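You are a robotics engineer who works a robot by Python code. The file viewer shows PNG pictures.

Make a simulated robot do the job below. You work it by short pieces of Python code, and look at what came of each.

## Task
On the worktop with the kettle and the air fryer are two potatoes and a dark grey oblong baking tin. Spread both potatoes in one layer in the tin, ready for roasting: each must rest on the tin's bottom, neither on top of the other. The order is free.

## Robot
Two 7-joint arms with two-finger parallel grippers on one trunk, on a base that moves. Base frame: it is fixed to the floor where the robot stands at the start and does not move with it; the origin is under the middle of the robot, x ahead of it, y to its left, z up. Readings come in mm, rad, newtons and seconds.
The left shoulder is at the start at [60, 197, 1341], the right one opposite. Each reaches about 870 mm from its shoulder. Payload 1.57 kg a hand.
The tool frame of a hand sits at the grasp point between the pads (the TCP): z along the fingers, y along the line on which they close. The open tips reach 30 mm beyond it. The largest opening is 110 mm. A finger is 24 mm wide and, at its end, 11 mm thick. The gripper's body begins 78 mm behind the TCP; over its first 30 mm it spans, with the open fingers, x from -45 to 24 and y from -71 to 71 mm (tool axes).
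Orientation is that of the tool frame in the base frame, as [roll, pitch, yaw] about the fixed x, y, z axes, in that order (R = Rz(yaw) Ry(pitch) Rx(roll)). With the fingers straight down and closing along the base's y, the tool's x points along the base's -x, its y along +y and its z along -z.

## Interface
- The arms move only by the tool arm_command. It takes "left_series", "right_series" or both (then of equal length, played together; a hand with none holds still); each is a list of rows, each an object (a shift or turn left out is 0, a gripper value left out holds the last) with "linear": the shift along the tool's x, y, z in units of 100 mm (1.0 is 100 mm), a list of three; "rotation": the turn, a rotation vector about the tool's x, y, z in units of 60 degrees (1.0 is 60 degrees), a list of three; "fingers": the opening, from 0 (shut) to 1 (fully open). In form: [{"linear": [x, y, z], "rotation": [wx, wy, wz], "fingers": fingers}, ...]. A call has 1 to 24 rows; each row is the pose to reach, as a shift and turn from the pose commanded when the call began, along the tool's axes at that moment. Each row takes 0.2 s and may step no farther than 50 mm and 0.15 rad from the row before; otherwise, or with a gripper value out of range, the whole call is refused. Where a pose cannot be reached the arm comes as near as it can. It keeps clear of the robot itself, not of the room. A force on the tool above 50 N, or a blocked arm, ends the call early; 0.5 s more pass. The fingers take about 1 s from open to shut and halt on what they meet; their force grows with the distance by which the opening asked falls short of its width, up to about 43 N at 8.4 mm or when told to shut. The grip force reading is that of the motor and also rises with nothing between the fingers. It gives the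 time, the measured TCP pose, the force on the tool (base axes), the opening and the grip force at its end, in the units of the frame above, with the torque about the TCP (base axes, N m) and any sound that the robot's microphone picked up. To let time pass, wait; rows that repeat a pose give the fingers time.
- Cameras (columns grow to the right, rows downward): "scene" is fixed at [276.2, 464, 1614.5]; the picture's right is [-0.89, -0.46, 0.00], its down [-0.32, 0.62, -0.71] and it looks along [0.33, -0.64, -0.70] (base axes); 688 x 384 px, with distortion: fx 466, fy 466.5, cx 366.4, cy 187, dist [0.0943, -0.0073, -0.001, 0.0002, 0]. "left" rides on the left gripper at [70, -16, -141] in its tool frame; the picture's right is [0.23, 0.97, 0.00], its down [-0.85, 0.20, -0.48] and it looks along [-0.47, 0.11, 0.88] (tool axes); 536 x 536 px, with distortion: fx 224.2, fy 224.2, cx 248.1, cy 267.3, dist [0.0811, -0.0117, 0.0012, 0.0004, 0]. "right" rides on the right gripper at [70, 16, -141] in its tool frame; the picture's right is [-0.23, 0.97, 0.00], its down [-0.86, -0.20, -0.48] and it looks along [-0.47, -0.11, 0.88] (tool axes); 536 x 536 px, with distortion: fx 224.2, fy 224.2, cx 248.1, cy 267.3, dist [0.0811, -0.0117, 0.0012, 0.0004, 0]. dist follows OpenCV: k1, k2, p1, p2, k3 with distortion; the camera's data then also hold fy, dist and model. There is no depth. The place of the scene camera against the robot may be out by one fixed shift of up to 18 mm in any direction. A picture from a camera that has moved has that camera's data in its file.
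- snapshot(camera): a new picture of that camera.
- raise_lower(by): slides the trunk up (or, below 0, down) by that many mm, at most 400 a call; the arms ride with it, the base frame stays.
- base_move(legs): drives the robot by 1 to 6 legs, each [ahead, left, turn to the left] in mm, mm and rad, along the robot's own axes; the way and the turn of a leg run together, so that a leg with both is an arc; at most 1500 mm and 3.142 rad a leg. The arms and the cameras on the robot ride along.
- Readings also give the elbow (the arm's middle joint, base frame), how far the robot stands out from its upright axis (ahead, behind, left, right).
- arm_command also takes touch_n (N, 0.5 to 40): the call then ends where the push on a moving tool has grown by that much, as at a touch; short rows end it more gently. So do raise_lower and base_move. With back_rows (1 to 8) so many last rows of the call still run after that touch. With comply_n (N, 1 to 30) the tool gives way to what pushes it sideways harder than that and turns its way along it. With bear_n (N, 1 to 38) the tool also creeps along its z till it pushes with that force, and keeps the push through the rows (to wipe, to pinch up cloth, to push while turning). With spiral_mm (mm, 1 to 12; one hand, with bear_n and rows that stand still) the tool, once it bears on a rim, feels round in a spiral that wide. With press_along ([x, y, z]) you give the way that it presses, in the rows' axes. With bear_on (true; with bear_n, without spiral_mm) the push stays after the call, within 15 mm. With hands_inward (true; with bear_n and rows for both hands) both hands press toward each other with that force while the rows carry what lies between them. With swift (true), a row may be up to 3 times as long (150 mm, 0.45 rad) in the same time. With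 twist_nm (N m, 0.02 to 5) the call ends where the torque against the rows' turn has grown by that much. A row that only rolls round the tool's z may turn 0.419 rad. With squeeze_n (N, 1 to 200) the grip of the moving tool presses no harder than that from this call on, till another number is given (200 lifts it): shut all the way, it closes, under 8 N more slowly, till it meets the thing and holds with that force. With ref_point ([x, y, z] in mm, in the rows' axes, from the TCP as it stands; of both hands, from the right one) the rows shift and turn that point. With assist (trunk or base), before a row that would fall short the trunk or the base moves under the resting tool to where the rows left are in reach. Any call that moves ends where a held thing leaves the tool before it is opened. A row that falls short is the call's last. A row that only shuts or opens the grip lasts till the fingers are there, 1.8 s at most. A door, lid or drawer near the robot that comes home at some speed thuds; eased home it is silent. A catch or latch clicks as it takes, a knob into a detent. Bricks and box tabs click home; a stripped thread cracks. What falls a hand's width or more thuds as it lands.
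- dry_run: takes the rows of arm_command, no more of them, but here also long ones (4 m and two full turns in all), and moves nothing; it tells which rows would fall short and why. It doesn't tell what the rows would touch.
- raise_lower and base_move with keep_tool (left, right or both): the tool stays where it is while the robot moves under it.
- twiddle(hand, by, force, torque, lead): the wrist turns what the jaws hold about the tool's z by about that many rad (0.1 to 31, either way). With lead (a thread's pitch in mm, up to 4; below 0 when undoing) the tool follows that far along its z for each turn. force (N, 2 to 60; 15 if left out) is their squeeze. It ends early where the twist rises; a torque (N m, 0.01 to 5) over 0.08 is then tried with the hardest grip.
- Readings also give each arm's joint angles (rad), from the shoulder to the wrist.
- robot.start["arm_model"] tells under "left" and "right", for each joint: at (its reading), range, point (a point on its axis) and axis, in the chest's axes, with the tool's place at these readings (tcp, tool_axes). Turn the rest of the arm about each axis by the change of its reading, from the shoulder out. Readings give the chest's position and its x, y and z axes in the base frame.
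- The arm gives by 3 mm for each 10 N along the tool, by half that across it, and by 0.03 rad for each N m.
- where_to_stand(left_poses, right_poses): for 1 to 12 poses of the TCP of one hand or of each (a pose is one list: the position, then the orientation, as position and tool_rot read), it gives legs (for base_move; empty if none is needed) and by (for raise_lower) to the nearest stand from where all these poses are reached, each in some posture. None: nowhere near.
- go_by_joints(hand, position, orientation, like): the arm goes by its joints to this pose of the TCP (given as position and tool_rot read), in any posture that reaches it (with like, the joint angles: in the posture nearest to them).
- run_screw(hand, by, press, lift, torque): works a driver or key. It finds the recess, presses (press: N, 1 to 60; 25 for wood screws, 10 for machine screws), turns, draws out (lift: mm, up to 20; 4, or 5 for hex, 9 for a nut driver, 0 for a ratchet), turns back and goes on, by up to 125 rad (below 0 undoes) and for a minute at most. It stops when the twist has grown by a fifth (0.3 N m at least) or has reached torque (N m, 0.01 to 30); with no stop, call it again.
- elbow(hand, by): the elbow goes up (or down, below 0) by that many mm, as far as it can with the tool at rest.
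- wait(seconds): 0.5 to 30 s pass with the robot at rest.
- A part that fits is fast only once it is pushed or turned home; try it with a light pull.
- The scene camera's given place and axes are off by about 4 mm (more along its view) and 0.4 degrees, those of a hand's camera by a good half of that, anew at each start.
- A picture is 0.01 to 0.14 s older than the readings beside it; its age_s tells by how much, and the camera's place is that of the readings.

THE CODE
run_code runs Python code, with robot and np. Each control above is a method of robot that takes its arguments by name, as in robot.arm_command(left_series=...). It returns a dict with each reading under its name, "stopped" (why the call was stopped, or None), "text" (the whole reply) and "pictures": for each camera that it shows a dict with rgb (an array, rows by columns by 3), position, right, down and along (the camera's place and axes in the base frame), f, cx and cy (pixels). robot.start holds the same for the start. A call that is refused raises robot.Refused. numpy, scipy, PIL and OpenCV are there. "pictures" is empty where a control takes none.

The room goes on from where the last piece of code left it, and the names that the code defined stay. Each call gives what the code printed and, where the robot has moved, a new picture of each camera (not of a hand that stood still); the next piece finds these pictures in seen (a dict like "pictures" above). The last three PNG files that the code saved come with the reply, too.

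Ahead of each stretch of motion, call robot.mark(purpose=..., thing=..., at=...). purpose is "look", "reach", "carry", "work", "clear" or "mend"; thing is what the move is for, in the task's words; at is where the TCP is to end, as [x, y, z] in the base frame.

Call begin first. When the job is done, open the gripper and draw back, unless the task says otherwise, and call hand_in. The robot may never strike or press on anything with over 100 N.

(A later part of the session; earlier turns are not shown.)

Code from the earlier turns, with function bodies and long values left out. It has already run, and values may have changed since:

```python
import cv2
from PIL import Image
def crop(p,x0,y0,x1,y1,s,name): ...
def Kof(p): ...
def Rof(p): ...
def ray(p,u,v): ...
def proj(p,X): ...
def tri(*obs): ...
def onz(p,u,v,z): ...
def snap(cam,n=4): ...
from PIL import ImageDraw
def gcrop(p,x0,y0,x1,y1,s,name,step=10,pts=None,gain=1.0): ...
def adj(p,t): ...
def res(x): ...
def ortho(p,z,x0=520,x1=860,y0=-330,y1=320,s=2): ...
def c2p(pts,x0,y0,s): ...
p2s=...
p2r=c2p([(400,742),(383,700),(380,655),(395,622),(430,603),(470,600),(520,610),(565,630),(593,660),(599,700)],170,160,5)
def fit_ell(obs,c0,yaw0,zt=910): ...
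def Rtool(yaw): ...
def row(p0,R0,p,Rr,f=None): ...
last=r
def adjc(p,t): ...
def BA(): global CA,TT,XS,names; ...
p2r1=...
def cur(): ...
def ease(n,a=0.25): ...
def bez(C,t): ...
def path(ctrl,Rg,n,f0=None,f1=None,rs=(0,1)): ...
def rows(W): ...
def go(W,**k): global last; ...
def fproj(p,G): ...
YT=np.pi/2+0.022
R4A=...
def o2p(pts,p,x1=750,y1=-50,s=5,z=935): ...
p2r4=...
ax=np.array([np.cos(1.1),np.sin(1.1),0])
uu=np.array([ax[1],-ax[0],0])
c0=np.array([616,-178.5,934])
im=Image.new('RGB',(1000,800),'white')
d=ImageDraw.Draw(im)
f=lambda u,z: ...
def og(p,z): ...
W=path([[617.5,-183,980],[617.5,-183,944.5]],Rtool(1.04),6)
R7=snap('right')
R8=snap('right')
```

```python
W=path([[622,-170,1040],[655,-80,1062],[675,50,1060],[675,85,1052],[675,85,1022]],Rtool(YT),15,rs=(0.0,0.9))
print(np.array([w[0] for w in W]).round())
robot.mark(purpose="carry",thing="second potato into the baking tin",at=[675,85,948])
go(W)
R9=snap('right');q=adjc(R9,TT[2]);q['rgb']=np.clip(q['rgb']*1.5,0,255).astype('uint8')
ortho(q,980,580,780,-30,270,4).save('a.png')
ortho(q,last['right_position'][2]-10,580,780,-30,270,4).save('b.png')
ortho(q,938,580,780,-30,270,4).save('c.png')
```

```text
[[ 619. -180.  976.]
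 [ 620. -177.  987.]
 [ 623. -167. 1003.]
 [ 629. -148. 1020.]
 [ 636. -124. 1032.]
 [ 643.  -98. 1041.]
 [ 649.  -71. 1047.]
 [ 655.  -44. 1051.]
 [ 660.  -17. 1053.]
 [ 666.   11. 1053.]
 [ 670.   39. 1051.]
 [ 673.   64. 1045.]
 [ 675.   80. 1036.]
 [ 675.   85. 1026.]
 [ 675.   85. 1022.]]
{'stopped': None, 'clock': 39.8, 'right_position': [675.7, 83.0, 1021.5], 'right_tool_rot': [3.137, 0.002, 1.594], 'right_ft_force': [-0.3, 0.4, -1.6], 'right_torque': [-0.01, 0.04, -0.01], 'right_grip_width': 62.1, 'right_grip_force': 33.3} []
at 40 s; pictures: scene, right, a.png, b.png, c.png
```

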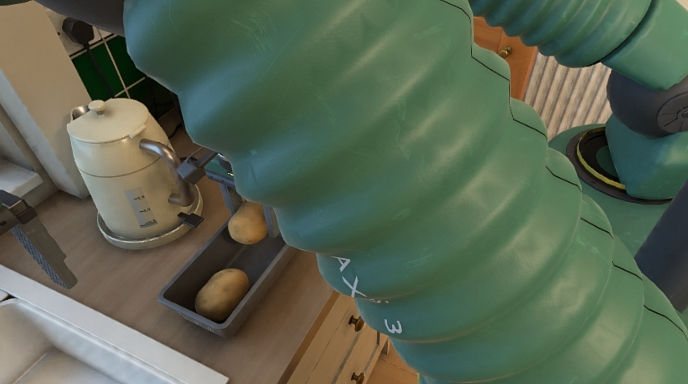

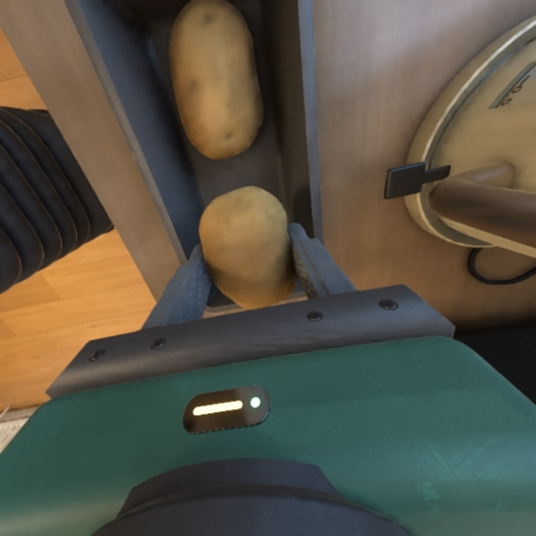

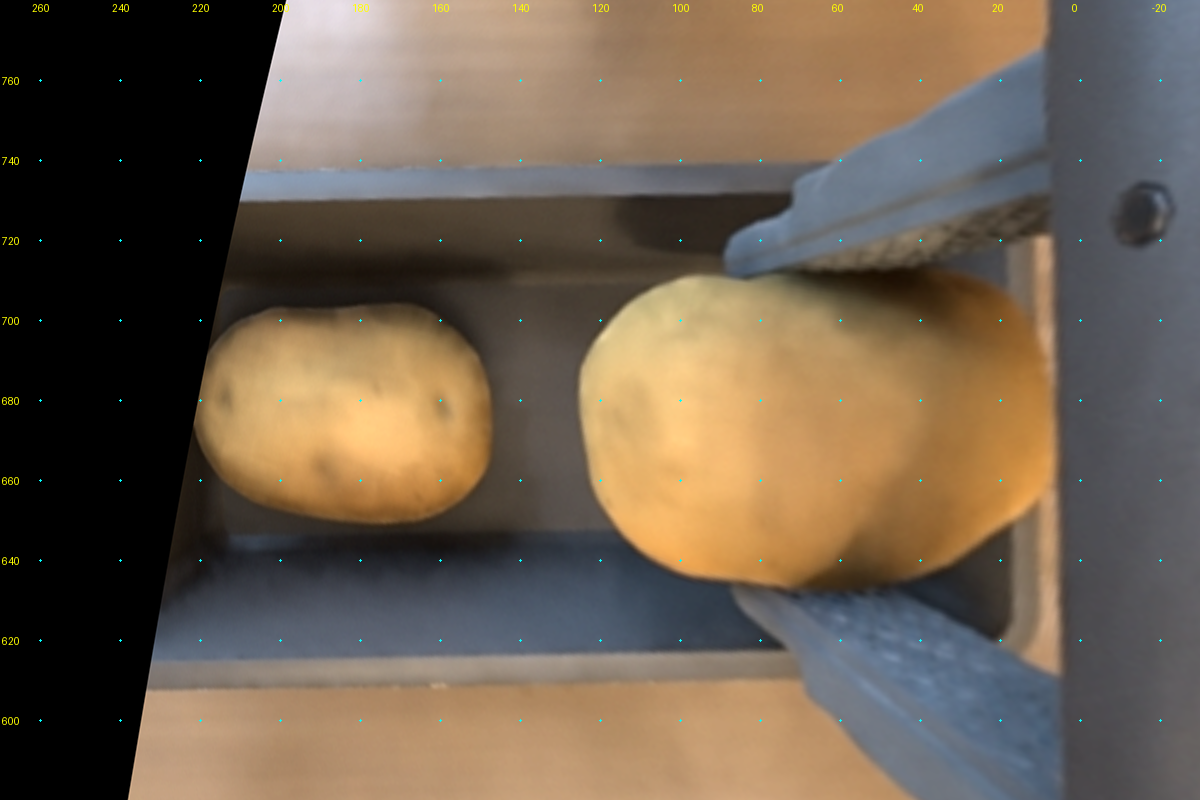

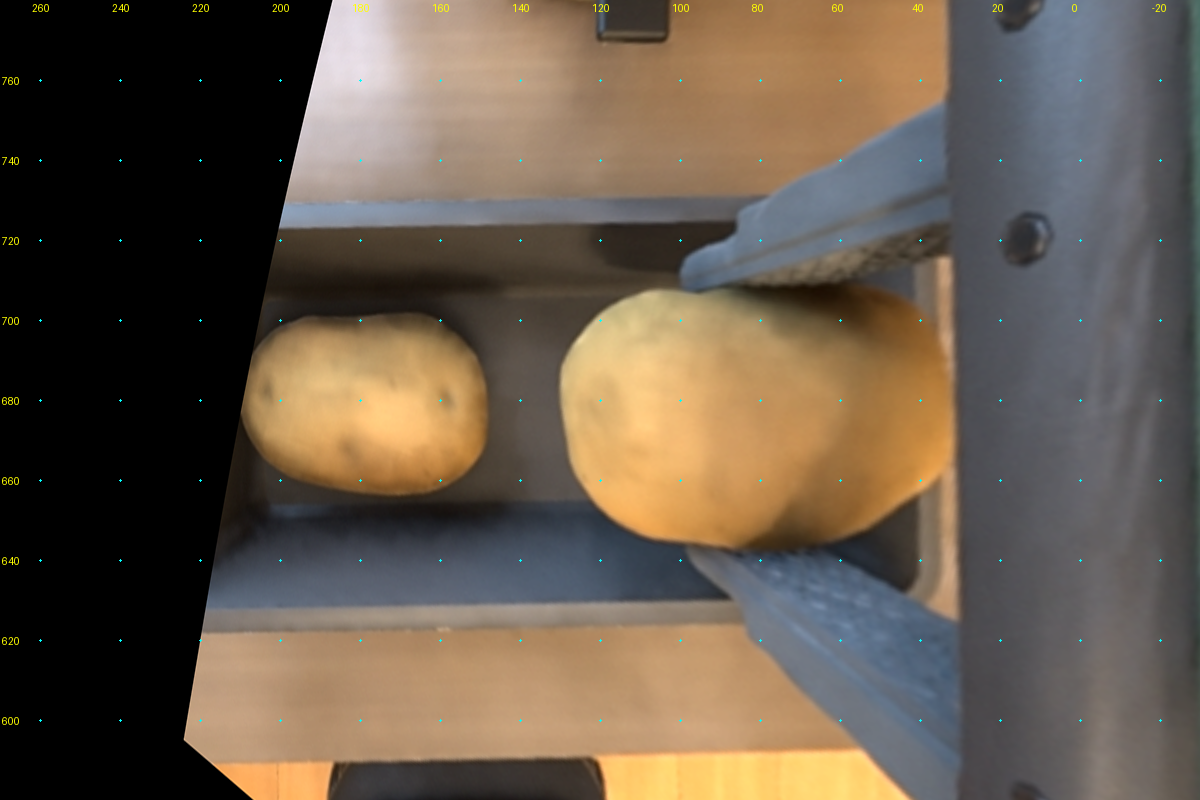

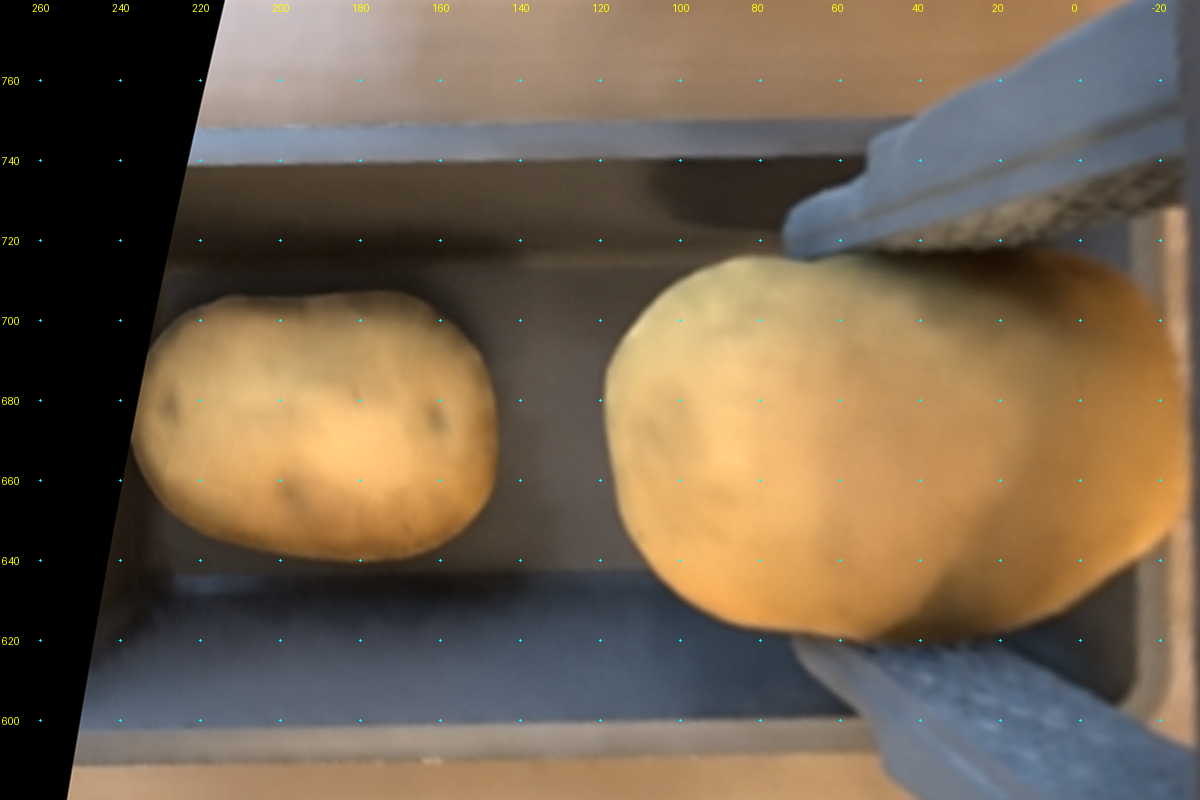

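```python
robot.mark(purpose="carry",thing="second potato into the baking tin",at=[674.8,85.3,948])
W=[(np.array([674.8,85.3,z]),Rtool(YT),None) for z in (1002,982,963,952,948,945,943)]
go(W,touch_n=3.5)
```

```text
{'stopped': "stopped in row 7 (right hand): the force on the tool changed by as much as was asked; the commanded pose now lies on the row's line, as far along as the tool got", 'clock': 43.7, 'right_position': [674.7, 84.4, 948.7], 'right_tool_rot': [-3.137, -0.002, 1.593], 'right_ft_force': [-0.3, -0.4, -0.8], 'right_torque': [-0.02, 0.0, -0.01], 'right_grip_width': 62.1, 'right_grip_force': 33.5} []
at 44 s; pictures: scene, right
```

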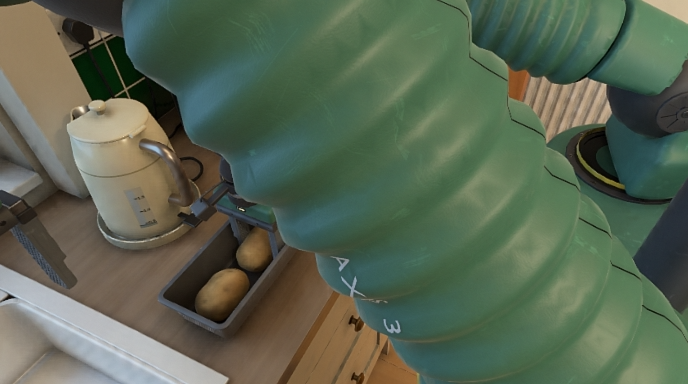

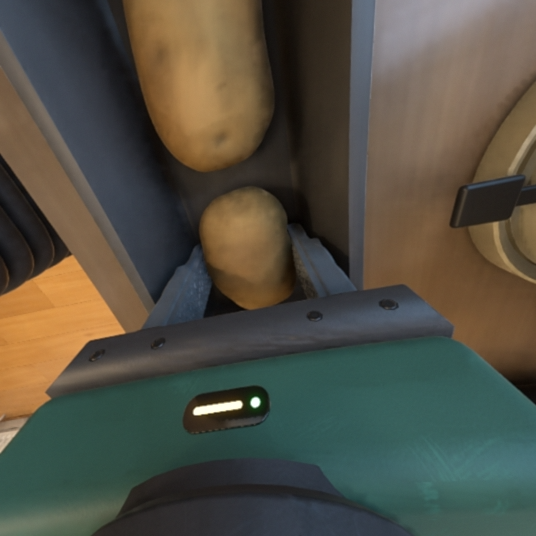

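```python
robot.mark(purpose="clear",thing="second potato in the baking tin",at=[615,84,1150])
p,Rr=cur()
go([(p,Rr,0.635)])
if last['right_grip_width']>67 and last['right_grip_force']<4:
    W=path([[674.7,84.4,1040],[677,84.4,1080],[670,84,1125],[615,84,1150]],Rtool(YT),12)
    W=[(w[0],w[1],0.635 if w[0][2]<1040 else min(1.0,0.635+(w[0][2]-1030)/250)) for w in W]
    print(np.array([[*w[0],w[2]] for w in W]).round(2))
    go(W)
    Rf=adjc(snap('right'),TT[2]);Lf=adjc(snap('left'),TT[1]);sf=snap('scene')
    for q,n,z in((Rf,'a.png',938),(Lf,'b.png',980)):
        q=dict(q);q['rgb']=np.clip(q['rgb']*1.4,0,255).astype('uint8');ortho(q,z,580,780,-20,290,4).save(n)
    gcrop(sf,60,90,340,350,4,'c.png',gain=1.3)
```

```text
{'stopped': None, 'clock': 44.3, 'right_position': [674.2, 84.3, 948.9], 'right_tool_rot': [-3.137, -0.002, 1.593], 'right_ft_force': [-0.5, -1.4, -1.3], 'right_torque': [0.02, -0.01, -0.01], 'right_grip_width': 70.0, 'right_grip_force': 0.1} []
[[ 674.22   84.3   953.05    0.64]
 [ 674.31   84.32  965.52    0.64]
 [ 674.49   84.34  986.29    0.64]
 [ 674.63   84.35 1011.22    0.64]
 [ 674.35   84.34 1036.14    0.64]
 [ 672.89   84.31 1061.02    0.76]
 [ 668.88   84.24 1085.6     0.86]
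 [ 660.28   84.15 1108.94    0.95]
 [ 645.71   84.06 1129.05    1.  ]
 [ 629.6    84.01 1142.09    1.  ]
 [ 618.75   84.   1148.22    1.  ]
 [ 615.     84.   1150.      1.  ]]
{'stopped': None, 'clock': 47.1, 'right_position': [613.6, 83.8, 1150.3], 'right_tool_rot': [-3.14, -0.003, 1.593], 'right_ft_force': [0.2, -1.0, 0.4], 'right_torque': [0.0, -0.01, 0.02], 'right_grip_width': 110.1, 'right_grip_force': 0.1} []
at 47 s; pictures: scene, right, a.png, b.png, c.png
```

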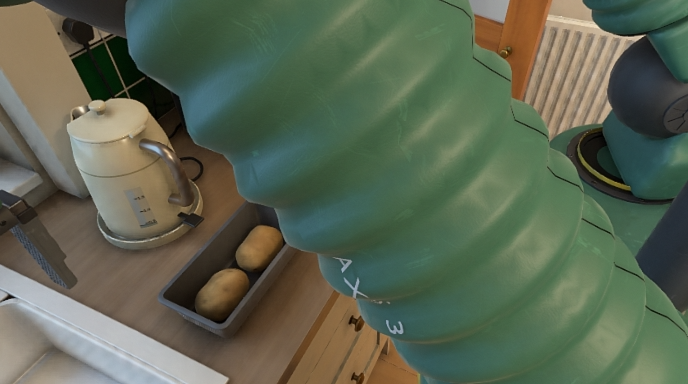

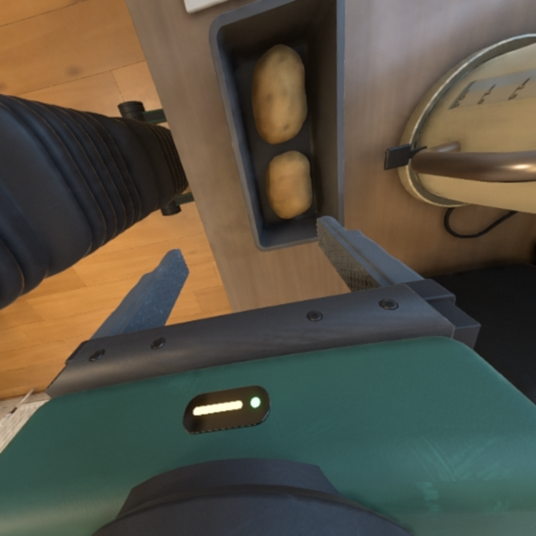

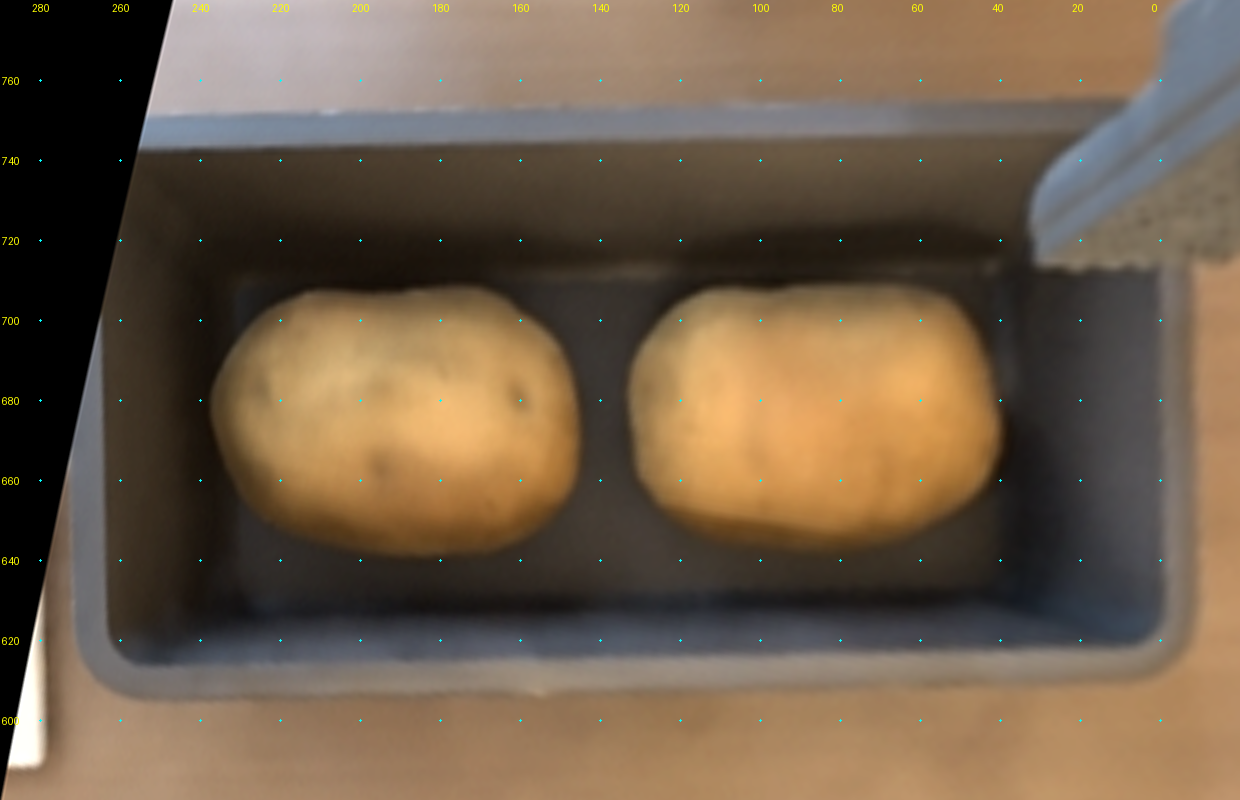

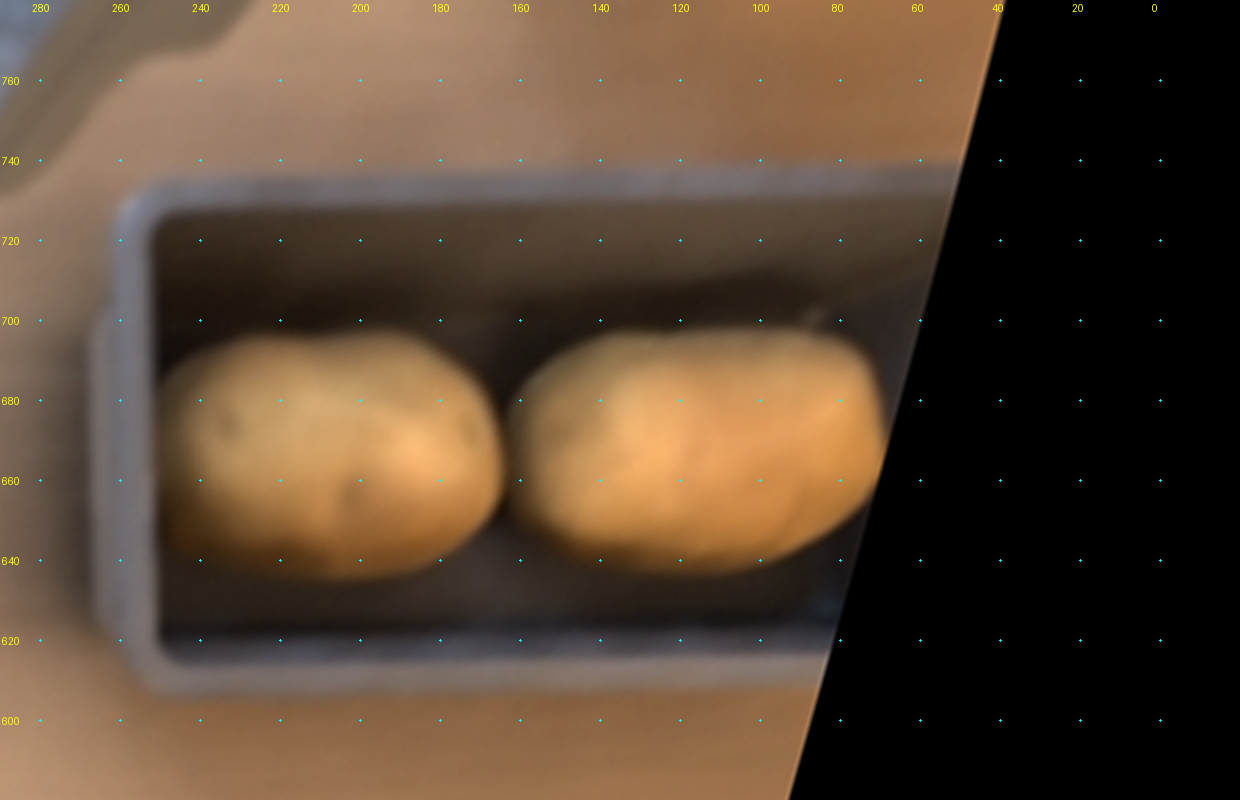

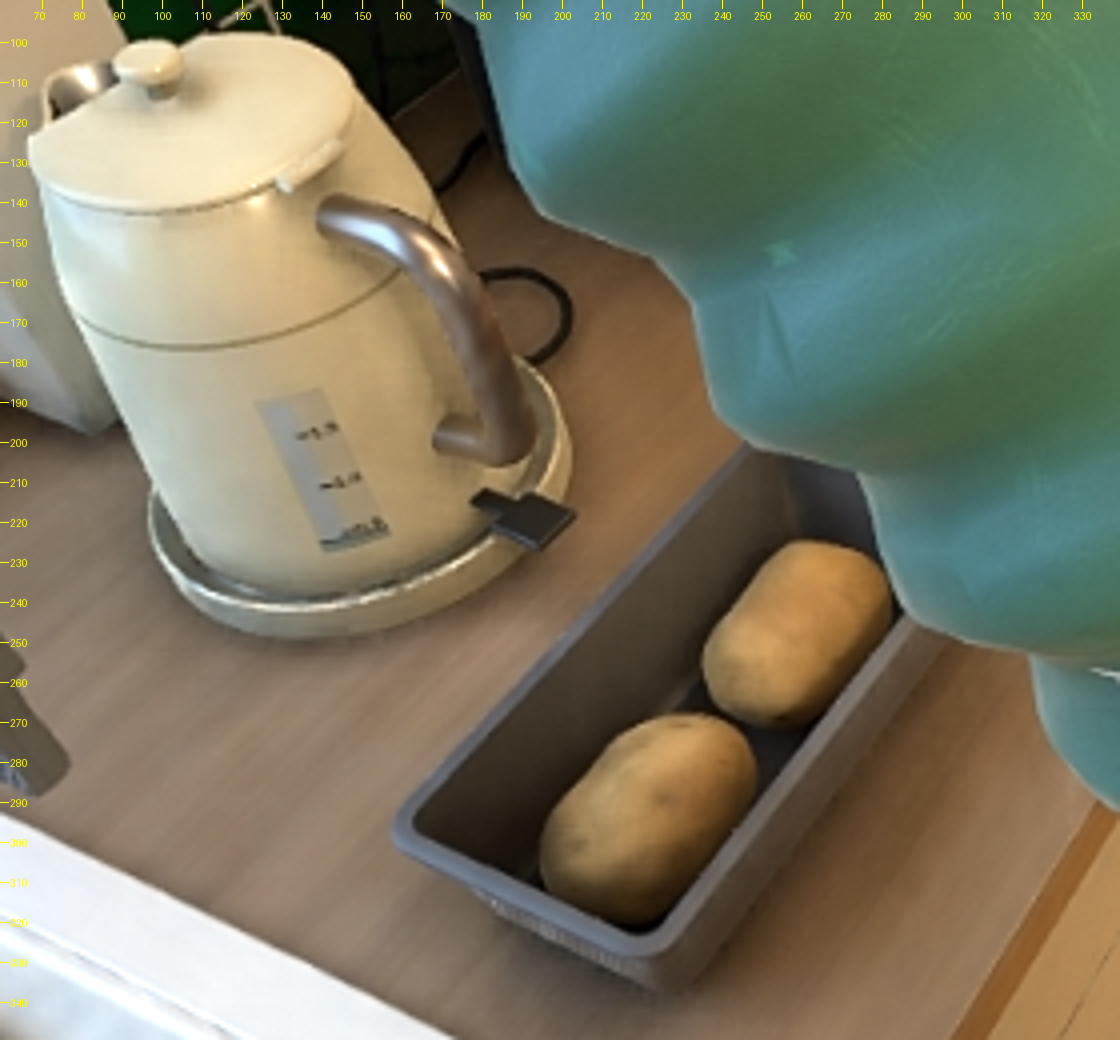

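Request:
hand_in()

```text
Handed in.
```

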